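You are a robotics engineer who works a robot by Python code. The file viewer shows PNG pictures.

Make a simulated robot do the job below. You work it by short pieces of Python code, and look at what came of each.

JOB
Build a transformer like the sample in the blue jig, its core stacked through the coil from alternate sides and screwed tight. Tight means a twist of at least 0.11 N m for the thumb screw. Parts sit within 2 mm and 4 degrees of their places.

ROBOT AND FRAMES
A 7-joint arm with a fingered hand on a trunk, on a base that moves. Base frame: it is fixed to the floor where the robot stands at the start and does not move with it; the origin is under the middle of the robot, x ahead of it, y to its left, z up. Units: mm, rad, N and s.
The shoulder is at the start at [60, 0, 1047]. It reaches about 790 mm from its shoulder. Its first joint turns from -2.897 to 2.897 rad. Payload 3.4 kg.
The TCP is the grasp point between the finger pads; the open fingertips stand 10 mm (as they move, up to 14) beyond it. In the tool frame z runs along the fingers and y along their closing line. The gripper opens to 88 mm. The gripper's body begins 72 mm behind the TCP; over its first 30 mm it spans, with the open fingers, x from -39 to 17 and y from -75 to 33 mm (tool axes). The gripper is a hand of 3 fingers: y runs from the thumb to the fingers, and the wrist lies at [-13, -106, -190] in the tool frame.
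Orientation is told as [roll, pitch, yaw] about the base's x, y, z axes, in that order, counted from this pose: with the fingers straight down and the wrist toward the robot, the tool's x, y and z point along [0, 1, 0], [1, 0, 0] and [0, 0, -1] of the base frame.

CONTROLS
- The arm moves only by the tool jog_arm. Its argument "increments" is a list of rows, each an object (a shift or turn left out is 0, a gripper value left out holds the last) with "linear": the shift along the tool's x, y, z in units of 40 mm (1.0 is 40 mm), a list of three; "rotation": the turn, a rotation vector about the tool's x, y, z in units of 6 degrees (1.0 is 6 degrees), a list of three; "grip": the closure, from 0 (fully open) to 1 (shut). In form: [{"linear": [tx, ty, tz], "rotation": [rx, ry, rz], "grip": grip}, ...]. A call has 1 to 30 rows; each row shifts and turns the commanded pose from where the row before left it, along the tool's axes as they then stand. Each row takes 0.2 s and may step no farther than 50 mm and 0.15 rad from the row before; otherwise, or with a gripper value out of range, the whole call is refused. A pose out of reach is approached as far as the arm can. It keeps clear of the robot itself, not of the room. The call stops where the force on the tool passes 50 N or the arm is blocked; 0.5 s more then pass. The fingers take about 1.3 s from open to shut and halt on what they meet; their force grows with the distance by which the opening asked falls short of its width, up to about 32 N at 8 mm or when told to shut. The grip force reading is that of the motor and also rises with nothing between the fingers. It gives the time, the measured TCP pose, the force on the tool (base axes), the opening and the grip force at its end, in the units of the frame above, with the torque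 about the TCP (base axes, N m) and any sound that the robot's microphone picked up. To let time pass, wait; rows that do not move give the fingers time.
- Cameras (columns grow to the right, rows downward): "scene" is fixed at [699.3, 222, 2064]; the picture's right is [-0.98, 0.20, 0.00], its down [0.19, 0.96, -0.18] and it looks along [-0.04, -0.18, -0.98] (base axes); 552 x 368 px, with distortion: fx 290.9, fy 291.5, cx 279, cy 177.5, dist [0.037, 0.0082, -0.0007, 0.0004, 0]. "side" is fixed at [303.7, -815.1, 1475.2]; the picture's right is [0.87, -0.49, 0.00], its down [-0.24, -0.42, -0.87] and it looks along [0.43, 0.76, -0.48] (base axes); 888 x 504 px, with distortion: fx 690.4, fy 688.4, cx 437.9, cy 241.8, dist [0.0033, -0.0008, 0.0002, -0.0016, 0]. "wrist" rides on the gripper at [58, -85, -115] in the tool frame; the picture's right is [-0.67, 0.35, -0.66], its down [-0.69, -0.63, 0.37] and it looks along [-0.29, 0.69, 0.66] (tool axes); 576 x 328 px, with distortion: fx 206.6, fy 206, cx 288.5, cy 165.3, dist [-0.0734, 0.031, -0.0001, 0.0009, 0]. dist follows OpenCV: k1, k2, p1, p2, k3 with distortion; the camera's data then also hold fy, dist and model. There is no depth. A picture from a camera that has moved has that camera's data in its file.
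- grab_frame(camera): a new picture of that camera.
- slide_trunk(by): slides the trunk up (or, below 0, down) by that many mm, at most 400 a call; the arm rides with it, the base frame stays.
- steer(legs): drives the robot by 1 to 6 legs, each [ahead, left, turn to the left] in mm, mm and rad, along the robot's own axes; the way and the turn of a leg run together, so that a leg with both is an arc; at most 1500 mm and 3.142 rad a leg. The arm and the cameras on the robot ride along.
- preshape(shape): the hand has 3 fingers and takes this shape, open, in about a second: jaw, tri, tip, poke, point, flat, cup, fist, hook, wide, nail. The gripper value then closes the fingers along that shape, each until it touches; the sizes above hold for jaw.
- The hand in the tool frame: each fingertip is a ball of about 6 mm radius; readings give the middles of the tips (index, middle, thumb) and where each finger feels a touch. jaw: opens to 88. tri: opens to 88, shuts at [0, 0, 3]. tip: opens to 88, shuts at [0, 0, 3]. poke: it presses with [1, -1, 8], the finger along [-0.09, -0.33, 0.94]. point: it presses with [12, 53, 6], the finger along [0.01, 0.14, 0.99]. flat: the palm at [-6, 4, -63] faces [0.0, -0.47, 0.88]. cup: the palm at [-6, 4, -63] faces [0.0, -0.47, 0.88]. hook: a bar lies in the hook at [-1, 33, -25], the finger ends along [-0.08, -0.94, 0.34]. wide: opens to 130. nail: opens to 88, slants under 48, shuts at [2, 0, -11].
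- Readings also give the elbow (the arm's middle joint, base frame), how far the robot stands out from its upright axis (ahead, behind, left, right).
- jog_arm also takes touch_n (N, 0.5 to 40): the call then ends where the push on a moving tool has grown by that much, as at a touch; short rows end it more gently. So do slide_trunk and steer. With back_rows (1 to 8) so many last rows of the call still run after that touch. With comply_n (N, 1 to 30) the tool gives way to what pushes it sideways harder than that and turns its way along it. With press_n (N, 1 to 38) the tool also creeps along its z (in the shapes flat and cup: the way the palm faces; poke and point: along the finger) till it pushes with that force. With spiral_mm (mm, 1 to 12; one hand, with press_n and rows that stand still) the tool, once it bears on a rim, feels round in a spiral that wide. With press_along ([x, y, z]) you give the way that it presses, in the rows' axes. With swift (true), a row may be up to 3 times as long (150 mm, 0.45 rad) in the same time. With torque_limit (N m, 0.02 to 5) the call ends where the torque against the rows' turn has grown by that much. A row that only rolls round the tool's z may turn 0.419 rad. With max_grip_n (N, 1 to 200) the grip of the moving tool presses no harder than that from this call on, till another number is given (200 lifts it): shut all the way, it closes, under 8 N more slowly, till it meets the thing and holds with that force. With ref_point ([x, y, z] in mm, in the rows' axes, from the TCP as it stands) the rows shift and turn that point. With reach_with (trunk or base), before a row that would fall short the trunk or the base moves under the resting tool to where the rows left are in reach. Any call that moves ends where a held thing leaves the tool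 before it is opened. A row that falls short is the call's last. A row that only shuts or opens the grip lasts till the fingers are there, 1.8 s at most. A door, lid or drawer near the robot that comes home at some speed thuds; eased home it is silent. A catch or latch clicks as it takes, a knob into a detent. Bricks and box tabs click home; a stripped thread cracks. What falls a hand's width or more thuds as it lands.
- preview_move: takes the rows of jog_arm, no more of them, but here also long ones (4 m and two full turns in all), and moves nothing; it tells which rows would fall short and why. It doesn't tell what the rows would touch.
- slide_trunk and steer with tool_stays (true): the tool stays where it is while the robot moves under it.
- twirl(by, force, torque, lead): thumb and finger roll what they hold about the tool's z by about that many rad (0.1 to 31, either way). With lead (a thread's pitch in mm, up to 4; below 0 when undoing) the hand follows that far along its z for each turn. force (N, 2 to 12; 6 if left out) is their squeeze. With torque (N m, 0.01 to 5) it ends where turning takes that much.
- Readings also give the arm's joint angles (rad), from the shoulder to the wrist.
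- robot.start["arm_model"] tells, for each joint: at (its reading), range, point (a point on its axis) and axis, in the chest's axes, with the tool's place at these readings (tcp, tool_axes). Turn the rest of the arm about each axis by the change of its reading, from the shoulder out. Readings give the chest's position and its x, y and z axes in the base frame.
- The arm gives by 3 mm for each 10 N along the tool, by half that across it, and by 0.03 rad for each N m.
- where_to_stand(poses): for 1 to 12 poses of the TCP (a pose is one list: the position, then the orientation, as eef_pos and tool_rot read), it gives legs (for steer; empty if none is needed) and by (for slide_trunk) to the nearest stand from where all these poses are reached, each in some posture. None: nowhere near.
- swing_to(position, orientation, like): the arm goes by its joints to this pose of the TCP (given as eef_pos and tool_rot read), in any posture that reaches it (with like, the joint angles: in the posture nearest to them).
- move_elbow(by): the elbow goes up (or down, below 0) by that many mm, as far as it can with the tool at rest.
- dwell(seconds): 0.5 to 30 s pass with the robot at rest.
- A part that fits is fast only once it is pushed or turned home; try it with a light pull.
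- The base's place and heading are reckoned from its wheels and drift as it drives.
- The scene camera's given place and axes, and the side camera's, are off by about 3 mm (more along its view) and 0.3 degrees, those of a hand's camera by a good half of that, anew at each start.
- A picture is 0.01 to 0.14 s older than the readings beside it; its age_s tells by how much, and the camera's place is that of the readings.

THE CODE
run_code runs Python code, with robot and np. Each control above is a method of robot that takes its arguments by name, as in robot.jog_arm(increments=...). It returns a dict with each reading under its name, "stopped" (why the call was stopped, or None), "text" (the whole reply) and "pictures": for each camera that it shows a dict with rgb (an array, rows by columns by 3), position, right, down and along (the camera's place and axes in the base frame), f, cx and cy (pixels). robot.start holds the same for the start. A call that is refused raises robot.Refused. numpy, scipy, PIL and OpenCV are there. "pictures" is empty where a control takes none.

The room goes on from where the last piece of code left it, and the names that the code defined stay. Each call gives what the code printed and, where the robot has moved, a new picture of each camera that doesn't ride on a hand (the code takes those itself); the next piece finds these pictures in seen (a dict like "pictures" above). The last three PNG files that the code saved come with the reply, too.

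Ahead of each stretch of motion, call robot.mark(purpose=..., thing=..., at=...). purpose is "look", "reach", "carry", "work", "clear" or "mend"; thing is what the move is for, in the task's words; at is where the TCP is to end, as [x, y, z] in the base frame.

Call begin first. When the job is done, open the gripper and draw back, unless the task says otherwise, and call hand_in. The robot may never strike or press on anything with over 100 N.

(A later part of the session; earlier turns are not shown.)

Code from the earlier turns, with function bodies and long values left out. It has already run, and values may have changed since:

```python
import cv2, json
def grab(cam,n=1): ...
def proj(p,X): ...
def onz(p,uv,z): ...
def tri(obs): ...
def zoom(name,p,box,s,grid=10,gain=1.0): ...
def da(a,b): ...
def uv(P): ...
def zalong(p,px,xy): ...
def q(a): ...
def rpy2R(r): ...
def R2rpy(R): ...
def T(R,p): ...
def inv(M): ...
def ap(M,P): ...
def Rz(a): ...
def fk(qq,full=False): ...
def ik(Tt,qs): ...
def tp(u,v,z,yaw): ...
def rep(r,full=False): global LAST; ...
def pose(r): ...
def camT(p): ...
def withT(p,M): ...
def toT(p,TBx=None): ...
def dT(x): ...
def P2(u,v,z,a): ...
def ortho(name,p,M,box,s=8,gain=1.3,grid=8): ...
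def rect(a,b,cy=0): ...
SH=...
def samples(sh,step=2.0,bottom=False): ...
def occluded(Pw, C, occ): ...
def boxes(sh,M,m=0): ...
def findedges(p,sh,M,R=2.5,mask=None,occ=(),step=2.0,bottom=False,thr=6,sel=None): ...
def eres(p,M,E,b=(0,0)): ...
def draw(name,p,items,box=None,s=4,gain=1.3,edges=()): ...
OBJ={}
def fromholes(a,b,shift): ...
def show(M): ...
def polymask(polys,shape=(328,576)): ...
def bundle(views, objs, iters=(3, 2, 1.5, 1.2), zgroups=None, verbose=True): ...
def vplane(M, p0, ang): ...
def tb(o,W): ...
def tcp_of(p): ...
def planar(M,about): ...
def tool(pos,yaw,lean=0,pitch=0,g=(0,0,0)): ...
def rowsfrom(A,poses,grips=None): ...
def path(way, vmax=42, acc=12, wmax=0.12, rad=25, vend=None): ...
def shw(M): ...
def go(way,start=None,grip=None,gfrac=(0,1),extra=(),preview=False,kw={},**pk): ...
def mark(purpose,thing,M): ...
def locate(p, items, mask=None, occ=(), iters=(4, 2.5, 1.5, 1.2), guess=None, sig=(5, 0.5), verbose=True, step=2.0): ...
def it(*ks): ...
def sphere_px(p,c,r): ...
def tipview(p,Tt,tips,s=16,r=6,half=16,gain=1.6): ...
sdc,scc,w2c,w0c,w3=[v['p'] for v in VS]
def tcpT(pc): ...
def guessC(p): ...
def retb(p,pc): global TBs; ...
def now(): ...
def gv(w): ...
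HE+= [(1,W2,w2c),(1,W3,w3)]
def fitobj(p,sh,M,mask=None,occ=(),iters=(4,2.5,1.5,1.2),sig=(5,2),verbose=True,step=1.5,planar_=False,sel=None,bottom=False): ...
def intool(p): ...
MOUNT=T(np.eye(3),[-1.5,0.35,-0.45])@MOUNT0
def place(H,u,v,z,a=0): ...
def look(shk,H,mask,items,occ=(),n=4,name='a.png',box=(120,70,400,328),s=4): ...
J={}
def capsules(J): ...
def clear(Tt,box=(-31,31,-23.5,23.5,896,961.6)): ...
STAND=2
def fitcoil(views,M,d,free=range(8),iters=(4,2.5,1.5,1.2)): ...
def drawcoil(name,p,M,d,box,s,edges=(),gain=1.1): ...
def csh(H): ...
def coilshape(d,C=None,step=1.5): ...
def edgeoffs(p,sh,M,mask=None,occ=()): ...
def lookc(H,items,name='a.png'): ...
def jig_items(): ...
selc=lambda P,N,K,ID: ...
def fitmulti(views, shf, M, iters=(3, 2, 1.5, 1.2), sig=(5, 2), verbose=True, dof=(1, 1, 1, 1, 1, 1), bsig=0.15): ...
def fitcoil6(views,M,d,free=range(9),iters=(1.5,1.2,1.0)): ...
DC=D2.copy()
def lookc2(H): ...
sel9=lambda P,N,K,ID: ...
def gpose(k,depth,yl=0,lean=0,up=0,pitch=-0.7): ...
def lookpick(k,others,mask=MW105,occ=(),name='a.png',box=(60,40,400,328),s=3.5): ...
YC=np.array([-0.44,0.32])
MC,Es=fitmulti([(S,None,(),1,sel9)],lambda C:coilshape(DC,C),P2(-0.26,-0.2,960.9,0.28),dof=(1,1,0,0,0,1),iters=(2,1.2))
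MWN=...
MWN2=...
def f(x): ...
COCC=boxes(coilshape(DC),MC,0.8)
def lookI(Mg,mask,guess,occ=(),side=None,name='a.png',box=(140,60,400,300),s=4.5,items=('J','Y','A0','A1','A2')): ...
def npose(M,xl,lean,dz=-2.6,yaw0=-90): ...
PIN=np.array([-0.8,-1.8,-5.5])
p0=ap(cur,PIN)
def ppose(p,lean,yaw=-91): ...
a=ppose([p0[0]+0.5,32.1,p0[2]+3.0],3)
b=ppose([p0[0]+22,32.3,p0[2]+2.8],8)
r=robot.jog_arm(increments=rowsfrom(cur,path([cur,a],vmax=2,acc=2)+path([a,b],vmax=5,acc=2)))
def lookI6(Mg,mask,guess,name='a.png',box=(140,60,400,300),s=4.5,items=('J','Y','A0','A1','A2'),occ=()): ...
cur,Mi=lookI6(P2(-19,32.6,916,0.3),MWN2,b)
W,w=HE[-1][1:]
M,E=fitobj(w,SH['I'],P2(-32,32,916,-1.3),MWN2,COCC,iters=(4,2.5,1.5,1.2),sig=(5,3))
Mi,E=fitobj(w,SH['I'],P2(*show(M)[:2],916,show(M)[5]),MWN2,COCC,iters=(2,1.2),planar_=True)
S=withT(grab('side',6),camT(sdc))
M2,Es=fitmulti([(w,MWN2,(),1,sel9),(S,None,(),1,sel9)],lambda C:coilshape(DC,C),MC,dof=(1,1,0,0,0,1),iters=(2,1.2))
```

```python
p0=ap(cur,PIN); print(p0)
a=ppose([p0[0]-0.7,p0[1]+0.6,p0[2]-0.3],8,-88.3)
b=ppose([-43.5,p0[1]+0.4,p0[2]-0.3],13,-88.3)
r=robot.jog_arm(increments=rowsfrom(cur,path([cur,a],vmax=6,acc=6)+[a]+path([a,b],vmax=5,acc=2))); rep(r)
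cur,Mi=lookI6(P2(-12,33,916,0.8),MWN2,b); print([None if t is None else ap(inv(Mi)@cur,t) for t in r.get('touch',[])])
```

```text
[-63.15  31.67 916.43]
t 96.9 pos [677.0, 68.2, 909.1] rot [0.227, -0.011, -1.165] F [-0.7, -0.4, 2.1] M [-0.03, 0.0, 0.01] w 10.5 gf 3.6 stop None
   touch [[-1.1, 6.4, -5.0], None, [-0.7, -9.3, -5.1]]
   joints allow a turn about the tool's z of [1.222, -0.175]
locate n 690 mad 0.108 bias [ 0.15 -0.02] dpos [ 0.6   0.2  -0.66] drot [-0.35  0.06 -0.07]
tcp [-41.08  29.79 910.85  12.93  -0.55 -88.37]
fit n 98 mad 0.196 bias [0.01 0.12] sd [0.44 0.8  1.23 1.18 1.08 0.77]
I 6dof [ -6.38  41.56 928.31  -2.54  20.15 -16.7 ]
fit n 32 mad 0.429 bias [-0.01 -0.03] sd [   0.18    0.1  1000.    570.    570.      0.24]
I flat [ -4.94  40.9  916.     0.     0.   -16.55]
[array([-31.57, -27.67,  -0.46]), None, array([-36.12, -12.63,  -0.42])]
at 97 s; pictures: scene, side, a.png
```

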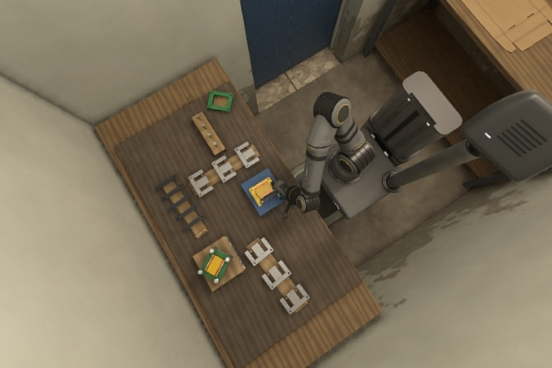

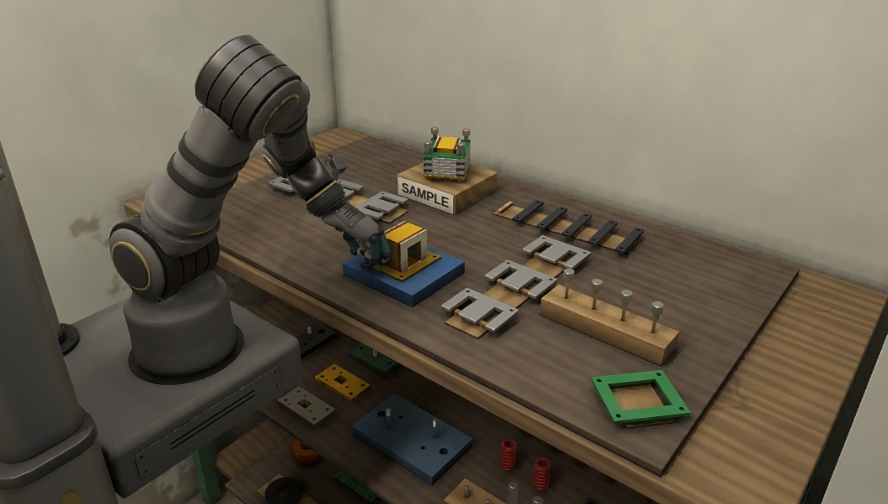

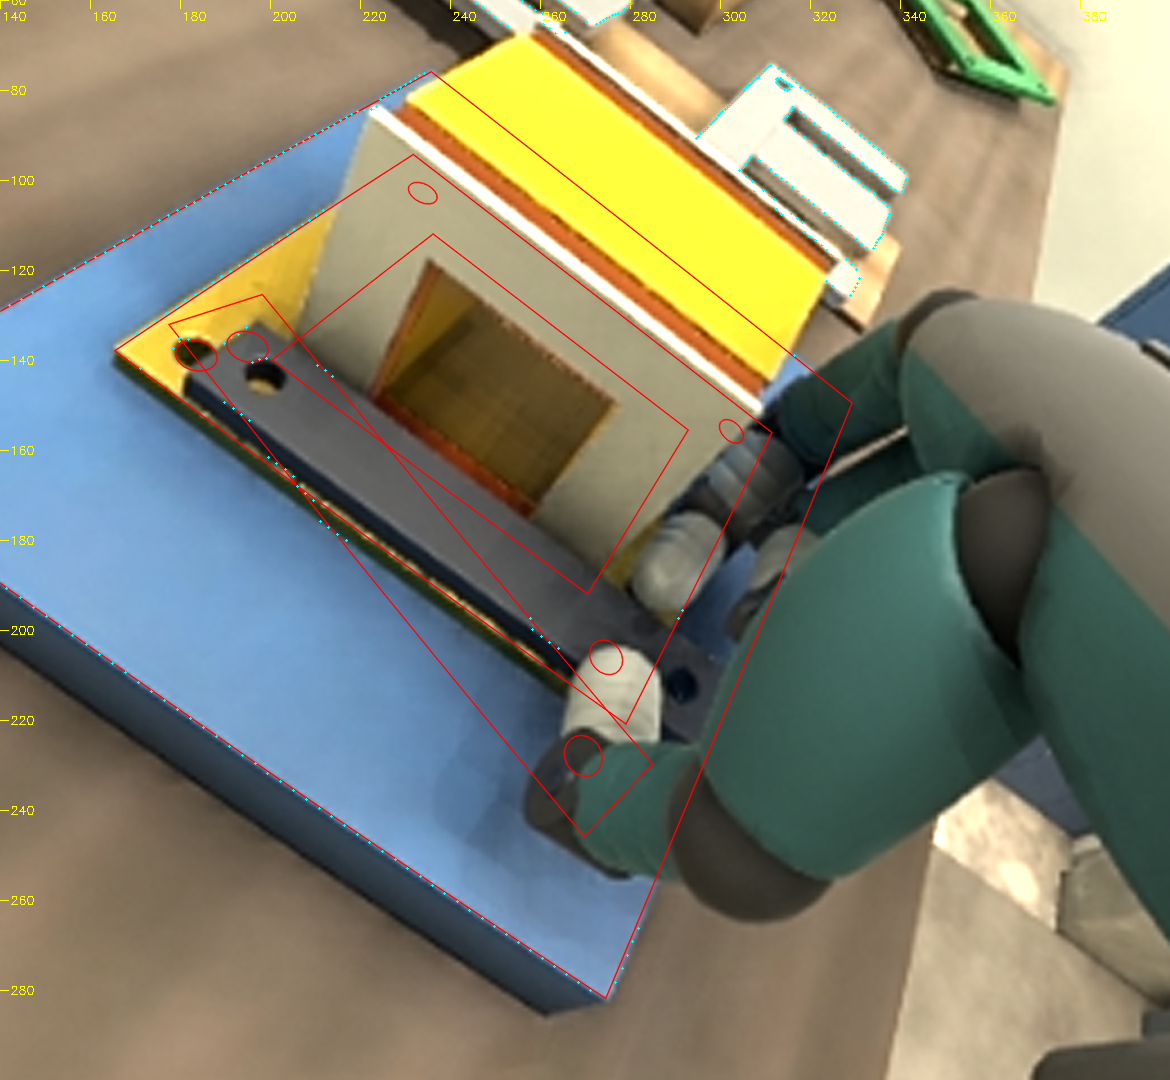

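```python
def coarse(views,sh,M,rng=(5,3,3),steps=(0.7,0.6,0.7),zs=(0,)):
    P,N,K,ID=samples(sh,3.0); data=[]
    for p,mask,occ in views:
        g=np.log(cv2.GaussianBlur(p['f32'],(0,0),0.8)+25)
        gx=cv2.Sobel(g,cv2.CV_32F,1,0,ksize=3)/8; gy=cv2.Sobel(g,cv2.CV_32F,0,1,ksize=3)/8
        Pw=ap(M,P); Tw=np.cross(N@M[:3,:3].T,M[:3,2]); a=proj(p,Pw); t=proj(p,Pw+.1*Tw)-a; t/=np.linalg.norm(t,axis=1,keepdims=True); n=np.c_[t[:,1],-t[:,0]]
        Hh,Ww=g.shape[:2]; ok=(a[:,0]>8)&(a[:,0]<Ww-8)&(a[:,1]>8)&(a[:,1]<Hh-8)
        if len(occ): ok&=~occluded(Pw,p['position'],occ)
        if mask is not None:
            ai=np.clip(np.round(a).astype(int),0,[Ww-1,Hh-1]); ok&=~mask[ai[:,1],ai[:,0]]
        data.append((p,gx,gy,P[ok],n[ok],np.where(K[ok]==1,1.5,1)))
    best=(-1,None)
    for dz in zs:
      for an in np.arange(-rng[2],rng[2]+1e-6,steps[2]):
        xs,ys=np.meshgrid(np.arange(-rng[0],rng[0]+1e-6,steps[0]),np.arange(-rng[1],rng[1]+1e-6,steps[1])); D=np.c_[xs.ravel(),ys.ravel(),0*xs.ravel()+dz]
        sc_=0
        for p,gx,gy,Pp,n,wt in data:
            if len(Pp)==0: continue
            Q=(Pp@Rz(np.radians(an)).T)[None]+D[:,None,:]; a=proj(p,ap(M,Q.reshape(-1,3))).reshape(len(D),-1,2).astype(np.float32)
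            G=cv2.remap(gx,a[...,0],a[...,1],cv2.INTER_LINEAR)*n[None,:,0,None]+cv2.remap(gy,a[...,0],a[...,1],cv2.INTER_LINEAR)*n[None,:,1,None]
            sc_=sc_+(np.minimum(np.linalg.norm(G,axis=2),0.18)*wt).sum(1)
        i=np.argmax(sc_)
        if sc_[i]>best[0]: best=(sc_[i],M@T(Rz(np.radians(an)),D[i]))
    return best[1]
def flatfit(w,sh,Mg,mask,occ,rng=(5,3,3),S=None,socc=None,ssel=None):
    M=coarse([(w,mask,occ)],sh,Mg,rng)
    vs=[(w,mask,occ,1,None)]+([(S,None,occ if socc is None else socc,1,ssel)] if S is not None else [])
    M,Es=fitmulti(vs,sh,M,iters=(1.6,1.2,1.0),dof=(1,1,0,0,0,1))
    M6,_=fitmulti(vs,sh,M,iters=(1.2,1.0),sig=(3,2),verbose=False); print('flat',show(M),'| 6dof',show(M6))
    return M,Es
def lookI6(Mg,mask,guess,name='a.png',box=(140,60,400,300),s=4.5,items=('J','Y','A0','A1','A2'),occ=(),W=None,rng=(5,3,3)):
    if W is None: W=grab('wrist',4)
    w,Es=locate(W,it(*items),mask,occ=COCC+boxes(SH['I'],Mg,3)+list(occ),guess=guess@MOUNT,sig=(3,0.5),iters=(4,2.5,1.5,1.2)); cur=retb(W,w); print('tcp',shw(cur)); HE.append((STAND,W,w))
    Mp,E=flatfit(w,SH['I'],Mg,mask,COCC,rng)
    draw(name,w,[(SH['I'],Mp)]+it('J','Y'),box,s,gain=1.5,edges=E+Es)
    return cur,Mp
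W=HE.pop()[1]
cur,Mi=lookI6(P2(-12,32.5,916,0),MWN2,b,W=W); print([None if t is None else ap(inv(Mi)@cur,t) for t in r.get('touch',[])])
```

```text
locate n 690 mad 0.108 bias [ 0.15 -0.02] dpos [ 0.6   0.2  -0.66] drot [-0.35  0.06 -0.07]
tcp [-41.08  29.79 910.85  12.93  -0.55 -88.37]
fitmulti [(133, 0.078)] bias [-0.05 -0.02]
flat [-12.02  32.05 916.     0.     0.    -0.09] | 6dof [-11.94  32.33 916.4    0.28   0.64  -0.54]
[array([-31.05,  -8.73,  -0.46]), None, array([-31.15,   6.98,  -0.42])]
at 97 s; pictures: a.png
```

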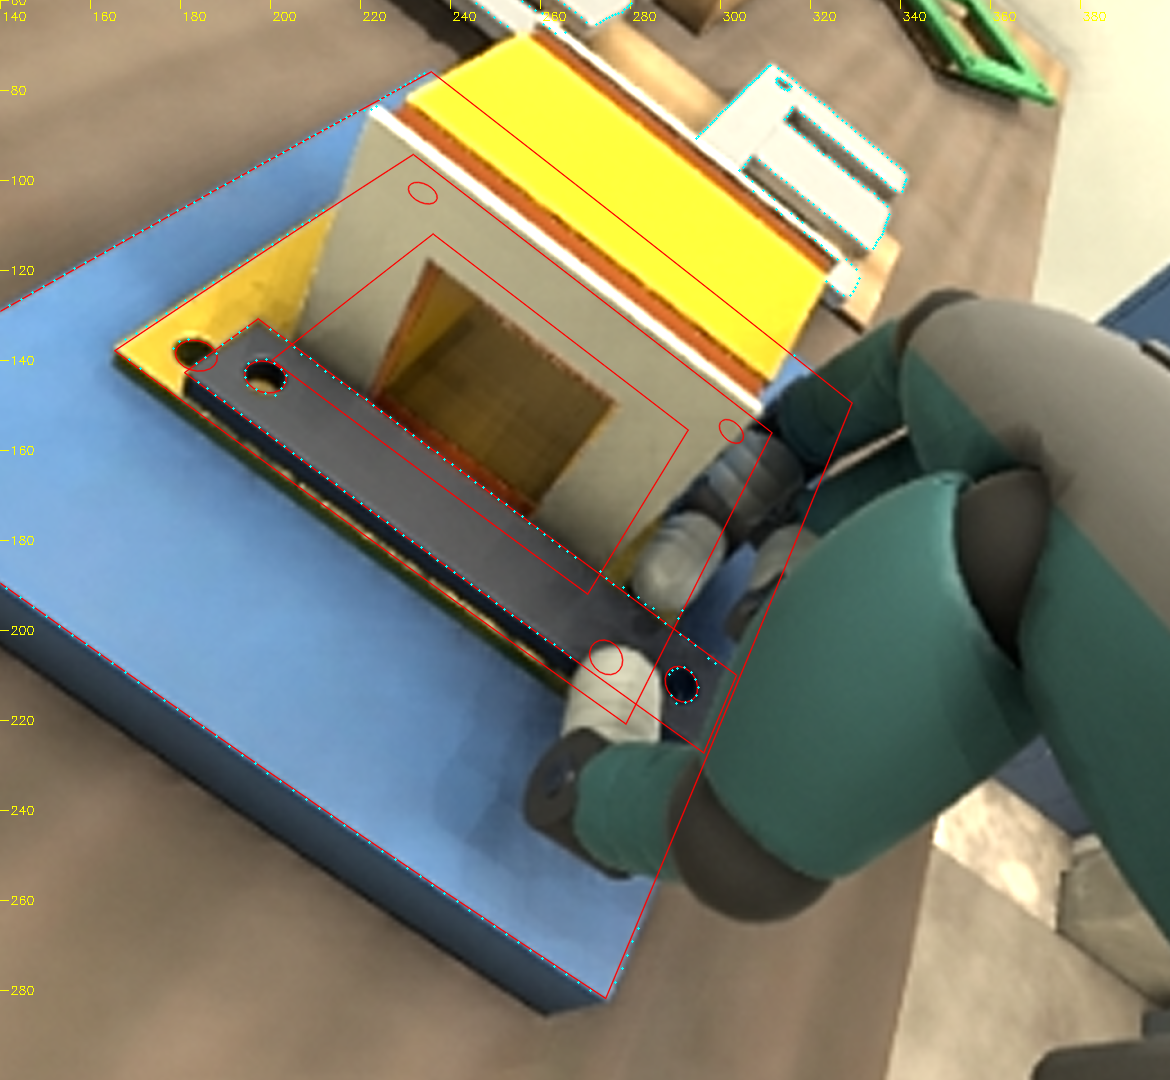

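```python
a=cur.copy(); a[:3,3]+=[-11.5,0.3,-1.0]
r=robot.jog_arm(increments=[{'grip':1-21/88}]+rowsfrom(cur,path([cur,a],vmax=6,acc=4))+[{'grip':1-8/88},{},{}],max_grip_n=4); rep(r)
cur,Mi=lookI6(Mi,MWN2,a,name=None); print([None if t is None else ap(inv(Mi)@cur,t) for t in r.get('touch',[])])
tgI=P2(YC[0],YC[1]+32.0,916,0)
b=tgI@inv(Mi)@cur
r=go([b],start=cur,vmax=4,acc=2,vend=1,extra=[{}])
cur,Mi=lookI6(tgI,MWN2,b)
```

```text
t 100.0 pos [667.2, 65.5, 908.0] rot [0.225, -0.011, -1.164] F [0.6, 0.6, 0.6] M [0.0, 0.0, 0.0] w 11.9 gf 4.0 stop None
   mean force [0.12, 0.13, 0.4]
   touch [[-1.3, 5.8, -6.4], None, [-0.8, -8.9, -5.7]]
   joints allow a turn about the tool's z of [1.222, 0.0]
locate n 644 mad 0.103 bias [0.14 0.01] dpos [-0.81  0.03 -0.1 ] drot [ 0.01 -0.04  0.02]
tcp [-53.26  30.12 909.72  12.97  -0.54 -88.36]
fitmulti [(143, 0.062)] bias [-0.06  0.1 ]
flat [-12.17  32.12 916.     0.     0.    -0.03] | 6dof [-12.31  32.33 916.29   0.12  -0.07  -0.  ]
[array([-43.63,  -7.84,  -0.28]), None, array([-43.42,   6.86,  -0.99])]
t 101.5 pos [676.1, 71.1, 909.3] rot [0.225, -0.011, -1.165] F [-0.6, 0.1, -0.6] M [0.01, 0.0, 0.0] w 11.6 gf 4.2 stop None
   touch [[-0.9, 6.2, -6.8], None, [-1.8, -9.7, -6.6]]
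   joints allow a turn about the tool's z of [1.222, -0.175]
  now [-41.54  30.9  908.72  13.05  -0.6  -88.33] err [-0.   0.6 -1. ] q [-1.75 -0.59 -1.48  2.49 -1.38  1.34  2.75] tips [[2.9, 9.5, -10.1], [-6.5, -3.5, -45.2], [1.9, -13.8, -11.7]]
locate n 627 mad 0.099 bias [0.15 0.01] dpos [ 0.65  0.47 -0.06] drot [-0.02  0.06 -0.08]
tcp [-41.14  30.77 909.71  12.91  -0.55 -88.4 ]
fitmulti [(144, 0.074)] bias [-0.07  0.12]
flat [ -0.22  33.24 916.     0.     0.     0.65] | 6dof [ -0.18  33.17 915.89  -0.49  -0.07   0.7 ]
at 102 s; pictures: scene, side, a.png
```

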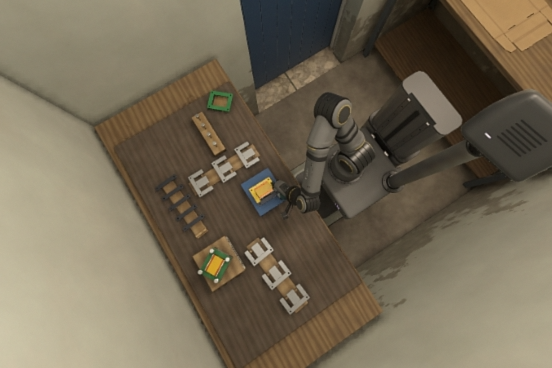

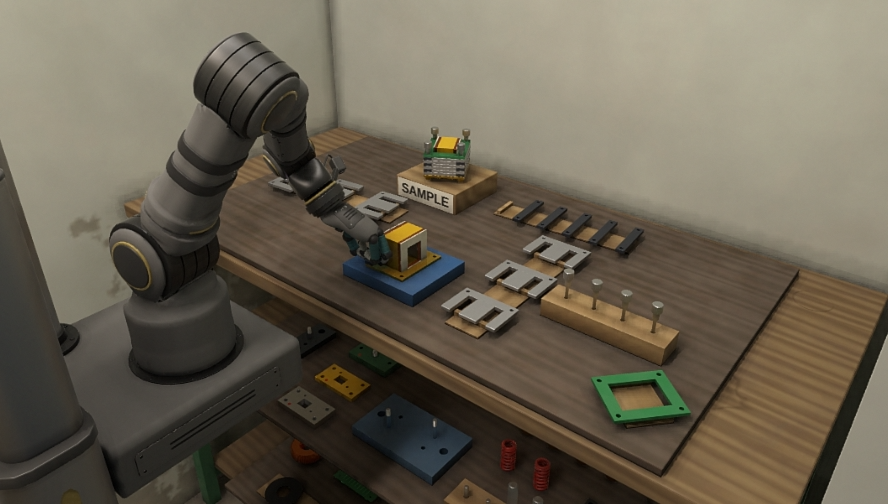

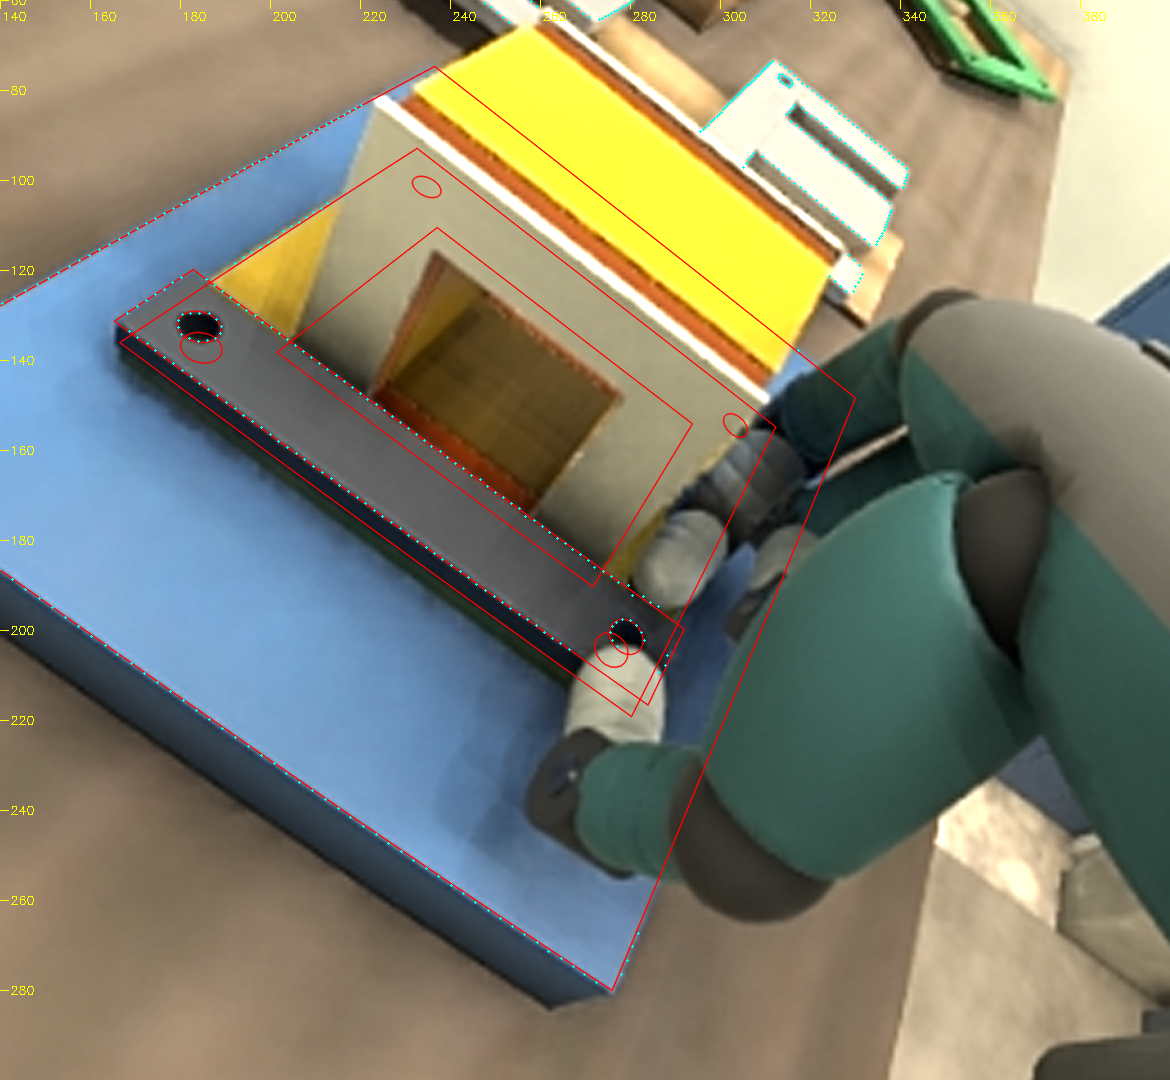

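```python
print(J); print(SH['E']); print(SH['G']); print(SH['Y']); print(DC); print(shw(cur)); print(show(Mi), show(tgI))
W=grab('wrist',6); S=withT(grab('side',6),camT(sdc))
zoom('a.png',W,(0,0,576,328),2.2,grid=50,gain=1.2)
zoom('b.png',S,(0,0,888,504),1.5,grid=50,gain=1.1)
print(W['rgb'].shape)
```

```text
{'iP': array([  7.5,  37.5, -31.5]), 'iD': array([  6.5,  45. , -11. ]), 'mP': array([ -9.98,  52.02, -34.47]), 'mD': array([ -8.58,  54.25, -10.03]), 'tM': array([  4.2 , -39.54, -45.8 ]), 'tI': array([  2.44, -50.33, -17.71]), 'tC': array([  9.51, -27.  , -67.98]), 'iM': array([  8.01,  25.58, -65.16]), 'mM': array([ -7.44,  27.94, -64.7 ])}
{'loops': [array([[-48., -40.],
       [ 48., -40.],
       [ 48.,  24.],
       [ 32.,  24.],
       [ 32., -24.],
       [ 16., -24.],
       [ 16.,  24.],
       [-16.,  24.],
       [-16., -24.],
       [-32., -24.],
       [-32.,  24.],
       [-48.,  24.]])], 'holes': [(-40, -32, 3), (40, -32, 3)], 't': 6, 'boxes': [(-48, 48, -40, -24), (-48, -32, -24, 24), (32, 48, -24, 24), (-16, 16, -24, 24)]}
{'loops': [array([[-48., -40.],
       [ 48., -40.],
       [ 48.,  40.],
       [-48.,  40.]]), array([[-32.,  24.],
       [ 32.,  24.],
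       [ 32., -24.],
       [-32., -24.]])], 'holes': [(-40, -32, 3), (40, -32, 3), (40, 32, 3), (-40, 32, 3)], 't': 5, 'boxes': [(-48, 48, -40, -24), (-48, 48, 24, 40), (-48, -32, -24, 24), (32, 48, -24, 24)]}
{'loops': [array([[-48., -40.],
       [ 48., -40.],
       [ 48.,  40.],
       [-48.,  40.]]), array([[-32.,  24.],
       [ 32.,  24.],
       [ 32., -24.],
       [-32., -24.]])], 'holes': [(-40, -32, 3.0), (40, -32, 3.0), (40, 32, 3.0), (-40, 32, 3.0)], 't': 5, 'boxes': [(-48, 48, -40, -24), (-48, 48, 24, 40), (-48, -32, -24, 24), (32, 48, -24, 24)]}
[30.57 23.22 64.78 16.14 13.82 50.81 15.98  0.1   1.89]
[-41.14  30.77 909.71  12.91  -0.55 -88.4 ]
[ -0.22  33.24 916.     0.     0.     0.65] [ -0.44  32.32 916.     0.     0.     0.  ]
(328, 576, 3)
at 102 s; pictures: a.png, b.png
```

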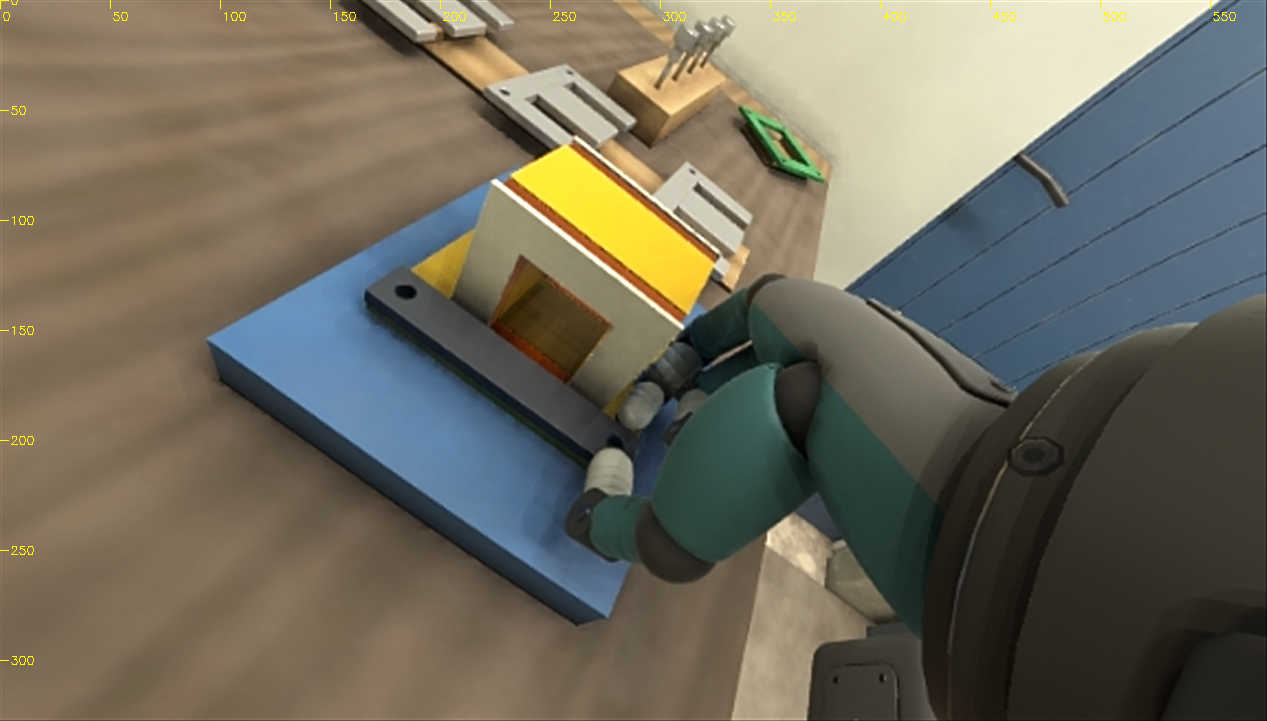

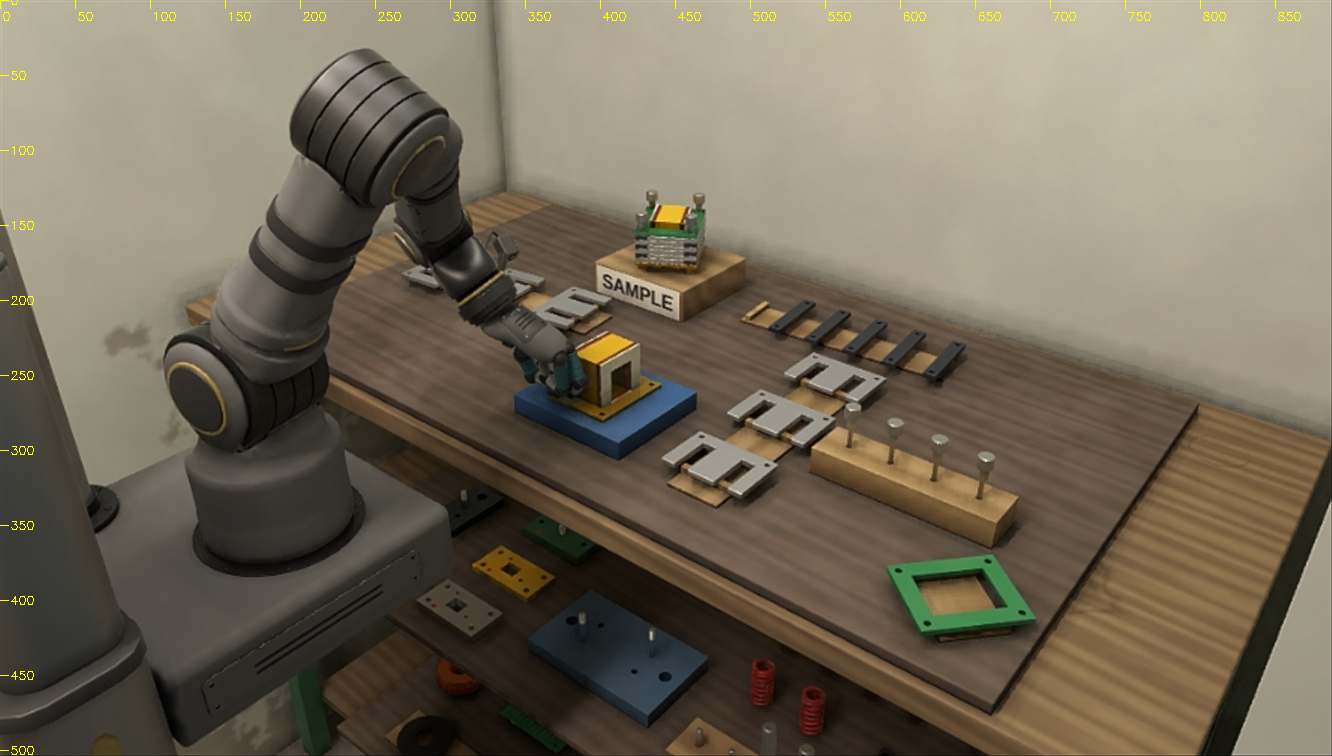

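```python
p0=ap(cur,PIN); print(p0)
tg=ppose(p0+[-0.2,-0.9,0],13,-89.8)
mark('work','I plate',tg)
r=go([tg],start=cur,acc=0.6,extra=[{}])
cur,Mi=lookI6(P2(-0.4,32.3,916,0),MWN2,tg,rng=(2,2,2))
```

```text
[-43.2   32.56 914.87]
t 103.4 pos [677.0, 69.4, 908.8] rot [0.225, -0.002, -1.191] F [1.8, 0.6, 1.7] M [-0.01, 0.02, 0.0] w 11.7 gf 4.3 stop None
   touch [[-1.0, 6.2, -5.7], None, [-2.0, -10.1, -5.5]]
   joints allow a turn about the tool's z of [1.222, -0.175]
  now [-41.78  29.76 909.31  12.85   0.13 -89.85] err [-0.41 -0.1  -0.39] q [-1.76 -0.61 -1.49  2.48 -1.38  1.36  2.77] tips [[2.9, 9.5, -10.1], [-6.5, -3.5, -45.2], [1.9, -13.8, -11.7]]
locate n 636 mad 0.105 bias [ 0.17 -0.  ] dpos [ 0.51 -0.25 -0.05] drot [ 0.21  0.13 -0.11]
tcp [-41.31  30.11 909.41  12.87   0.01 -89.91]
fitmulti [(144, 0.077)] bias [-0.09  0.05]
flat [ -0.42  32.3  916.     0.     0.     0.09] | 6dof [ -0.36  32.32 916.02   0.18   0.21  -0.06]
at 103 s; pictures: scene, side, a.png
```

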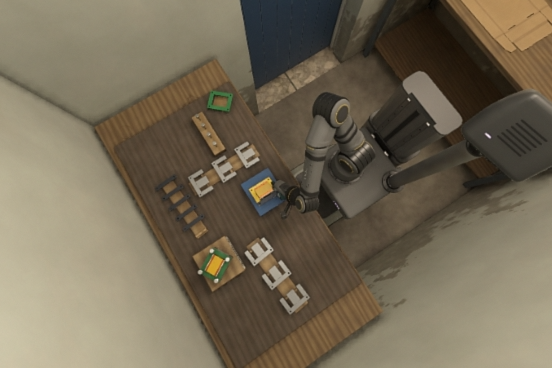

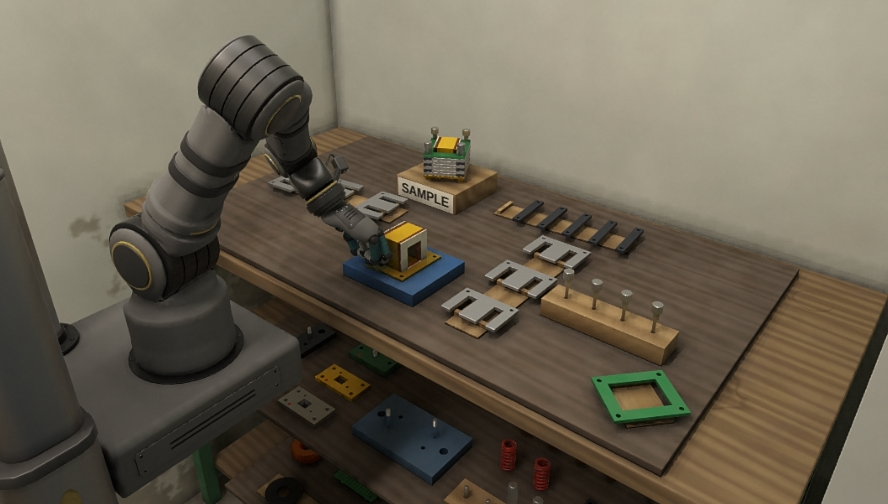

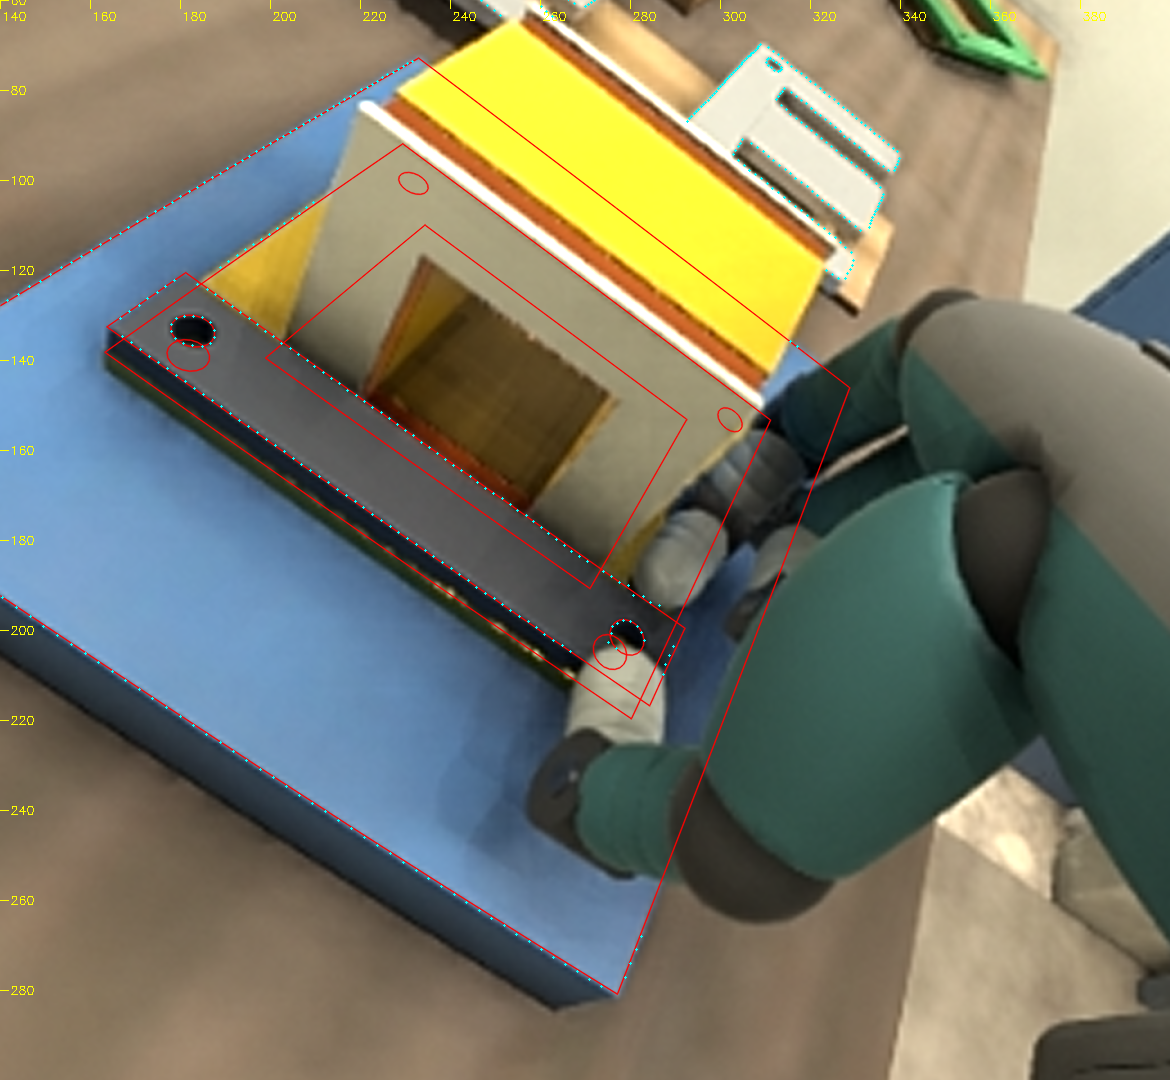

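```python
OBJ['I5']=('I',Mi)
def epose(M,side,lean,dz=0,yl=-10.0,g=None):
    # side +1: A plates (tool x along plate y), -1: B plates
    g=GE if g is None else g
    return tool(ap(M,[-16*side,yl,-3+dz]),show(M)[5]+(0 if side>0 else 180),lean*side,0,g)
GE=np.array([-1.75,-1,3.0])
gp=epose(OBJ['A0'][1],1,8); print(shw(gp))
hov=epose(OBJ['A0'][1],1,8,30)
u1=cur.copy(); u1[:3,3]+=[-6,0,25]
u2=tool([-45,10,1000],-85,8)
u3=tool([-25,-110,1000],0,4)
way=[u1,u2,u3,hov]
ps=path([cur]+way); print(len(ps))
go(way,start=cur,preview=True)
S=withT(grab('side',8),camT(sdc)); zoom('a.png',S,(430,270,540,345),11,grid=20)
```

```text
[ -21.75 -184.11  901.19    8.      0.     89.92]
31
31 every row is in reach
fingertips at the last pose, as now bent (base frame): [[770.0, -112.0, 943.0], [787.0, -120.0, 976.0], [779.0, -135.0, 944.0]]
at 103 s; pictures: scene, side, a.png
```

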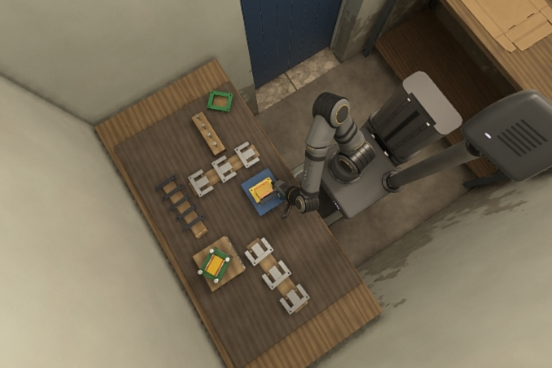

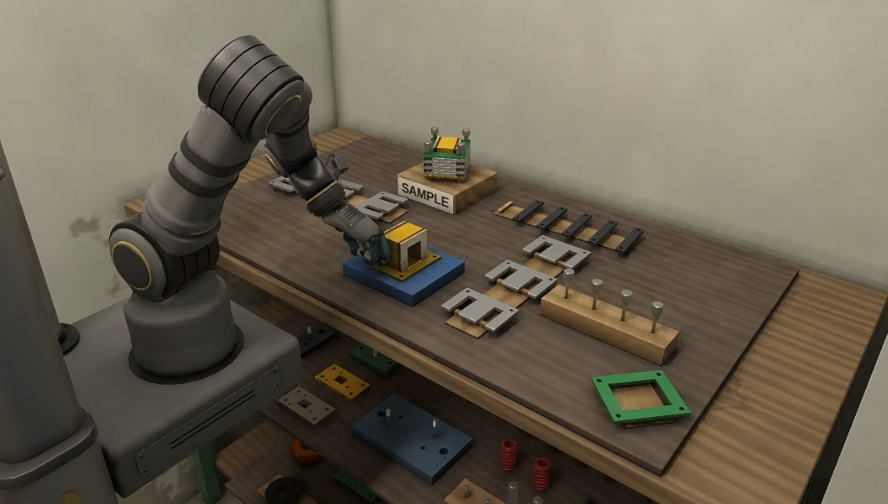

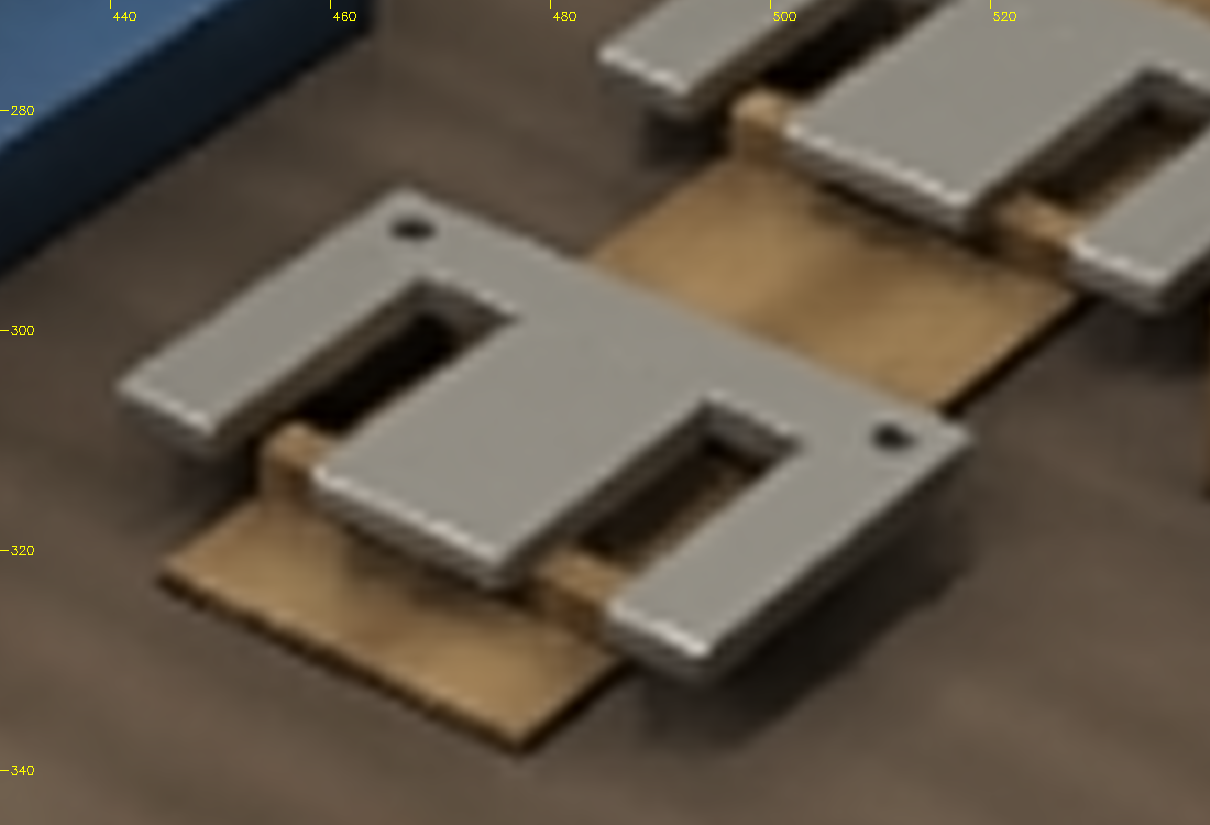

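```python
u2=tool([-50,10,1000],-85,9)
hov=epose(OBJ['A0'][1],1,8,32)
mark('clear','I plate',u1)
rows=[{'grip':1-26/88},{},{}]
r=robot.jog_arm(increments=rows); rep(r)
Wr=grab('wrist',4)
mark('reach','E plate',hov)
r=go([u1,u2,u3,hov],start=cur,vmax=46,wmax=0.14,acc=11)
r=robot.preshape(shape='jaw'); rep(r); print(r['fingertips'])
c2,Mi=lookI6(Mi,MWN2|MWN,cur,W=Wr,rng=(1,1,1),name=None); OBJ['I5']=('I',Mi)
W=grab('wrist',4); zoom('a.png',W,(0,0,576,328),2.2,grid=50,gain=1.2)
```

```text
t 105.0 pos [676.9, 69.6, 907.3] rot [0.225, -0.002, -1.191] F [-0.1, 1.0, -0.5] M [0.01, -0.03, -0.01] w 26.2 gf 0.2 stop None
   mean force [0.26, 0.1, 0.79]
   joints allow a turn about the tool's z of [1.222, -0.175]
t 111.0 pos [773.8, -122.3, 933.8] rot [0.134, 0.002, 1.952] F [0.3, 0.3, 0.1] M [0.02, 0.0, -0.03] w 26.2 gf 0.1 stop None
   joints allow a turn about the tool's z of [2.269, -0.349]
  now [ -19.7  -184.96  935.17    7.79    0.26   90.12] err [ 2.05 -0.85  1.98] q [-1.8  -1.18 -1.95  1.04 -0.49  1.82 -1.89] tips [[1.5, 18.8, -10.2], [-7.5, -3.4, -40.5], [1.7, -20.4, -11.8]]
t 111.9 pos [773.6, -122.5, 933.8] rot [0.135, 0.003, 1.95] F [0.1, 0.7, 0.5] M [-0.02, -0.02, -0.02] w 77.9 gf 0.1 stop None
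[[5.3, 44.5, 3.5], [-9.1, 42.3, 4.2], [0.7, -49.5, 1.1]]
locate n 636 mad 0.097 bias [0.12 0.02] dpos [-0.45 -0.06  0.07] drot [0.13 0.07 0.06]
tcp [-41.83  30.32 909.31  12.8    0.14 -89.85]
fitmulti [(144, 0.077)] bias [-0.06  0.04]
flat [ -0.56  32.05 916.     0.     0.     0.14] | 6dof [ -0.69  32.72 916.96   0.43   0.73  -0.39]
at 112 s; pictures: scene, side, a.png
```

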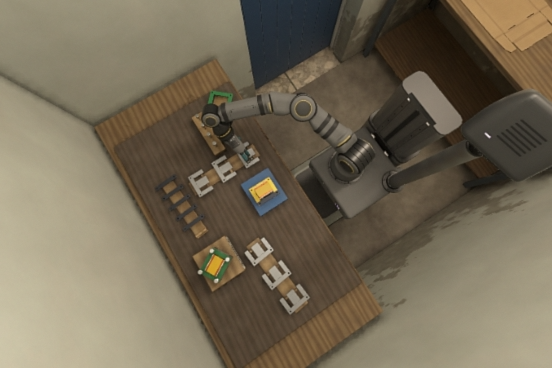

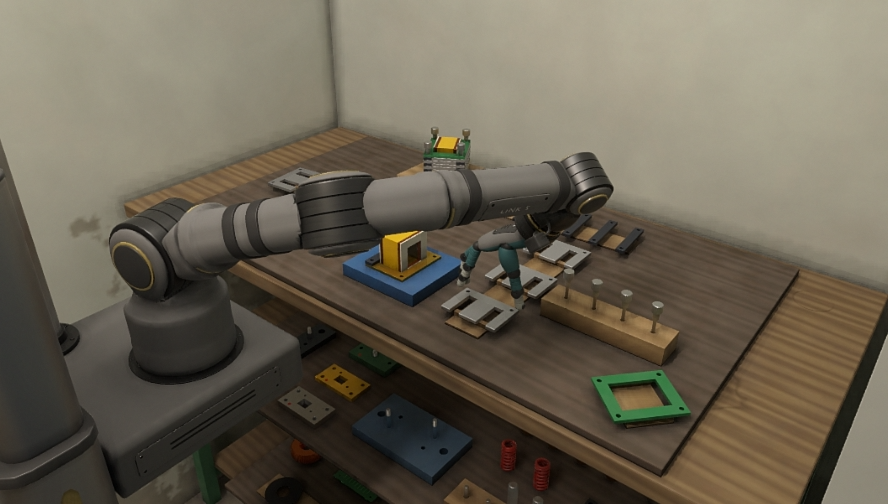

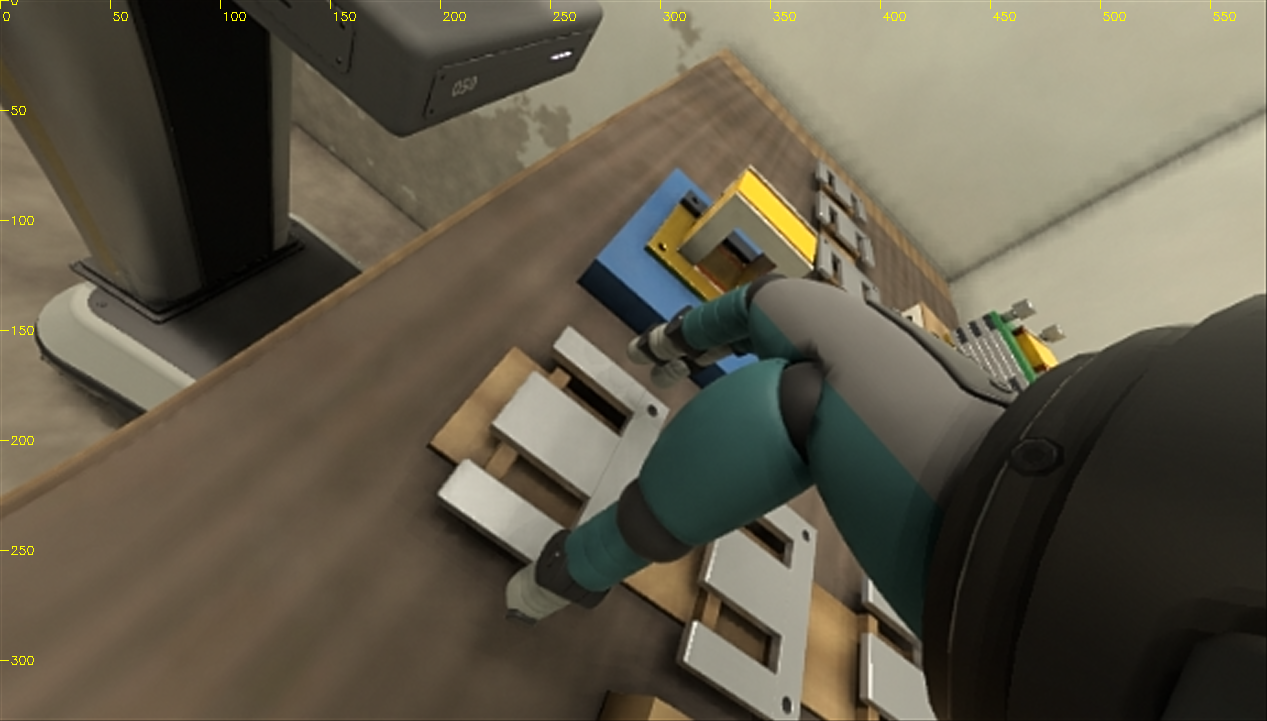

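```python
MWJ=polymask([[(280,158),(300,140),(335,124),(352,119),(395,130),(455,168),(490,150),(576,125),(576,328),(410,328),(400,270),(368,228),(312,260),(282,258),(272,280),(240,287),(225,280),(226,262),(245,238),(278,218),(290,198),(310,177),(296,181)]])
def lookE(k,others,mask,occ=(),**kw):
    w,cur=lookpick(k,others,mask,occ=list(occ)+COCC,**kw); return w,cur
w,cur=lookE('A0',('A1','A2','J','Y'),MWJ,box=(180,60,420,328),s=4)
r=robot.grab_frame(camera='wrist'); print([k for k in r.keys()])
```

```text
locate n 582 mad 0.106 bias [0.05 0.09] dpos [-0.97  2.36 -1.92] drot [ 0.11 -0.36 -0.2 ]
fit n 210 mad 0.126 bias [-0.1   0.03] sd [   0.03    0.07 1000.    570.    570.      0.08]
A0 moved [0.11 0.02 0.   0.   0.   0.05] tcp [ -19.92 -183.3   933.69    7.49    0.26   89.95]
['stopped', 'text', 'taken', 'pictures']
at 112 s; pictures: a.png
```

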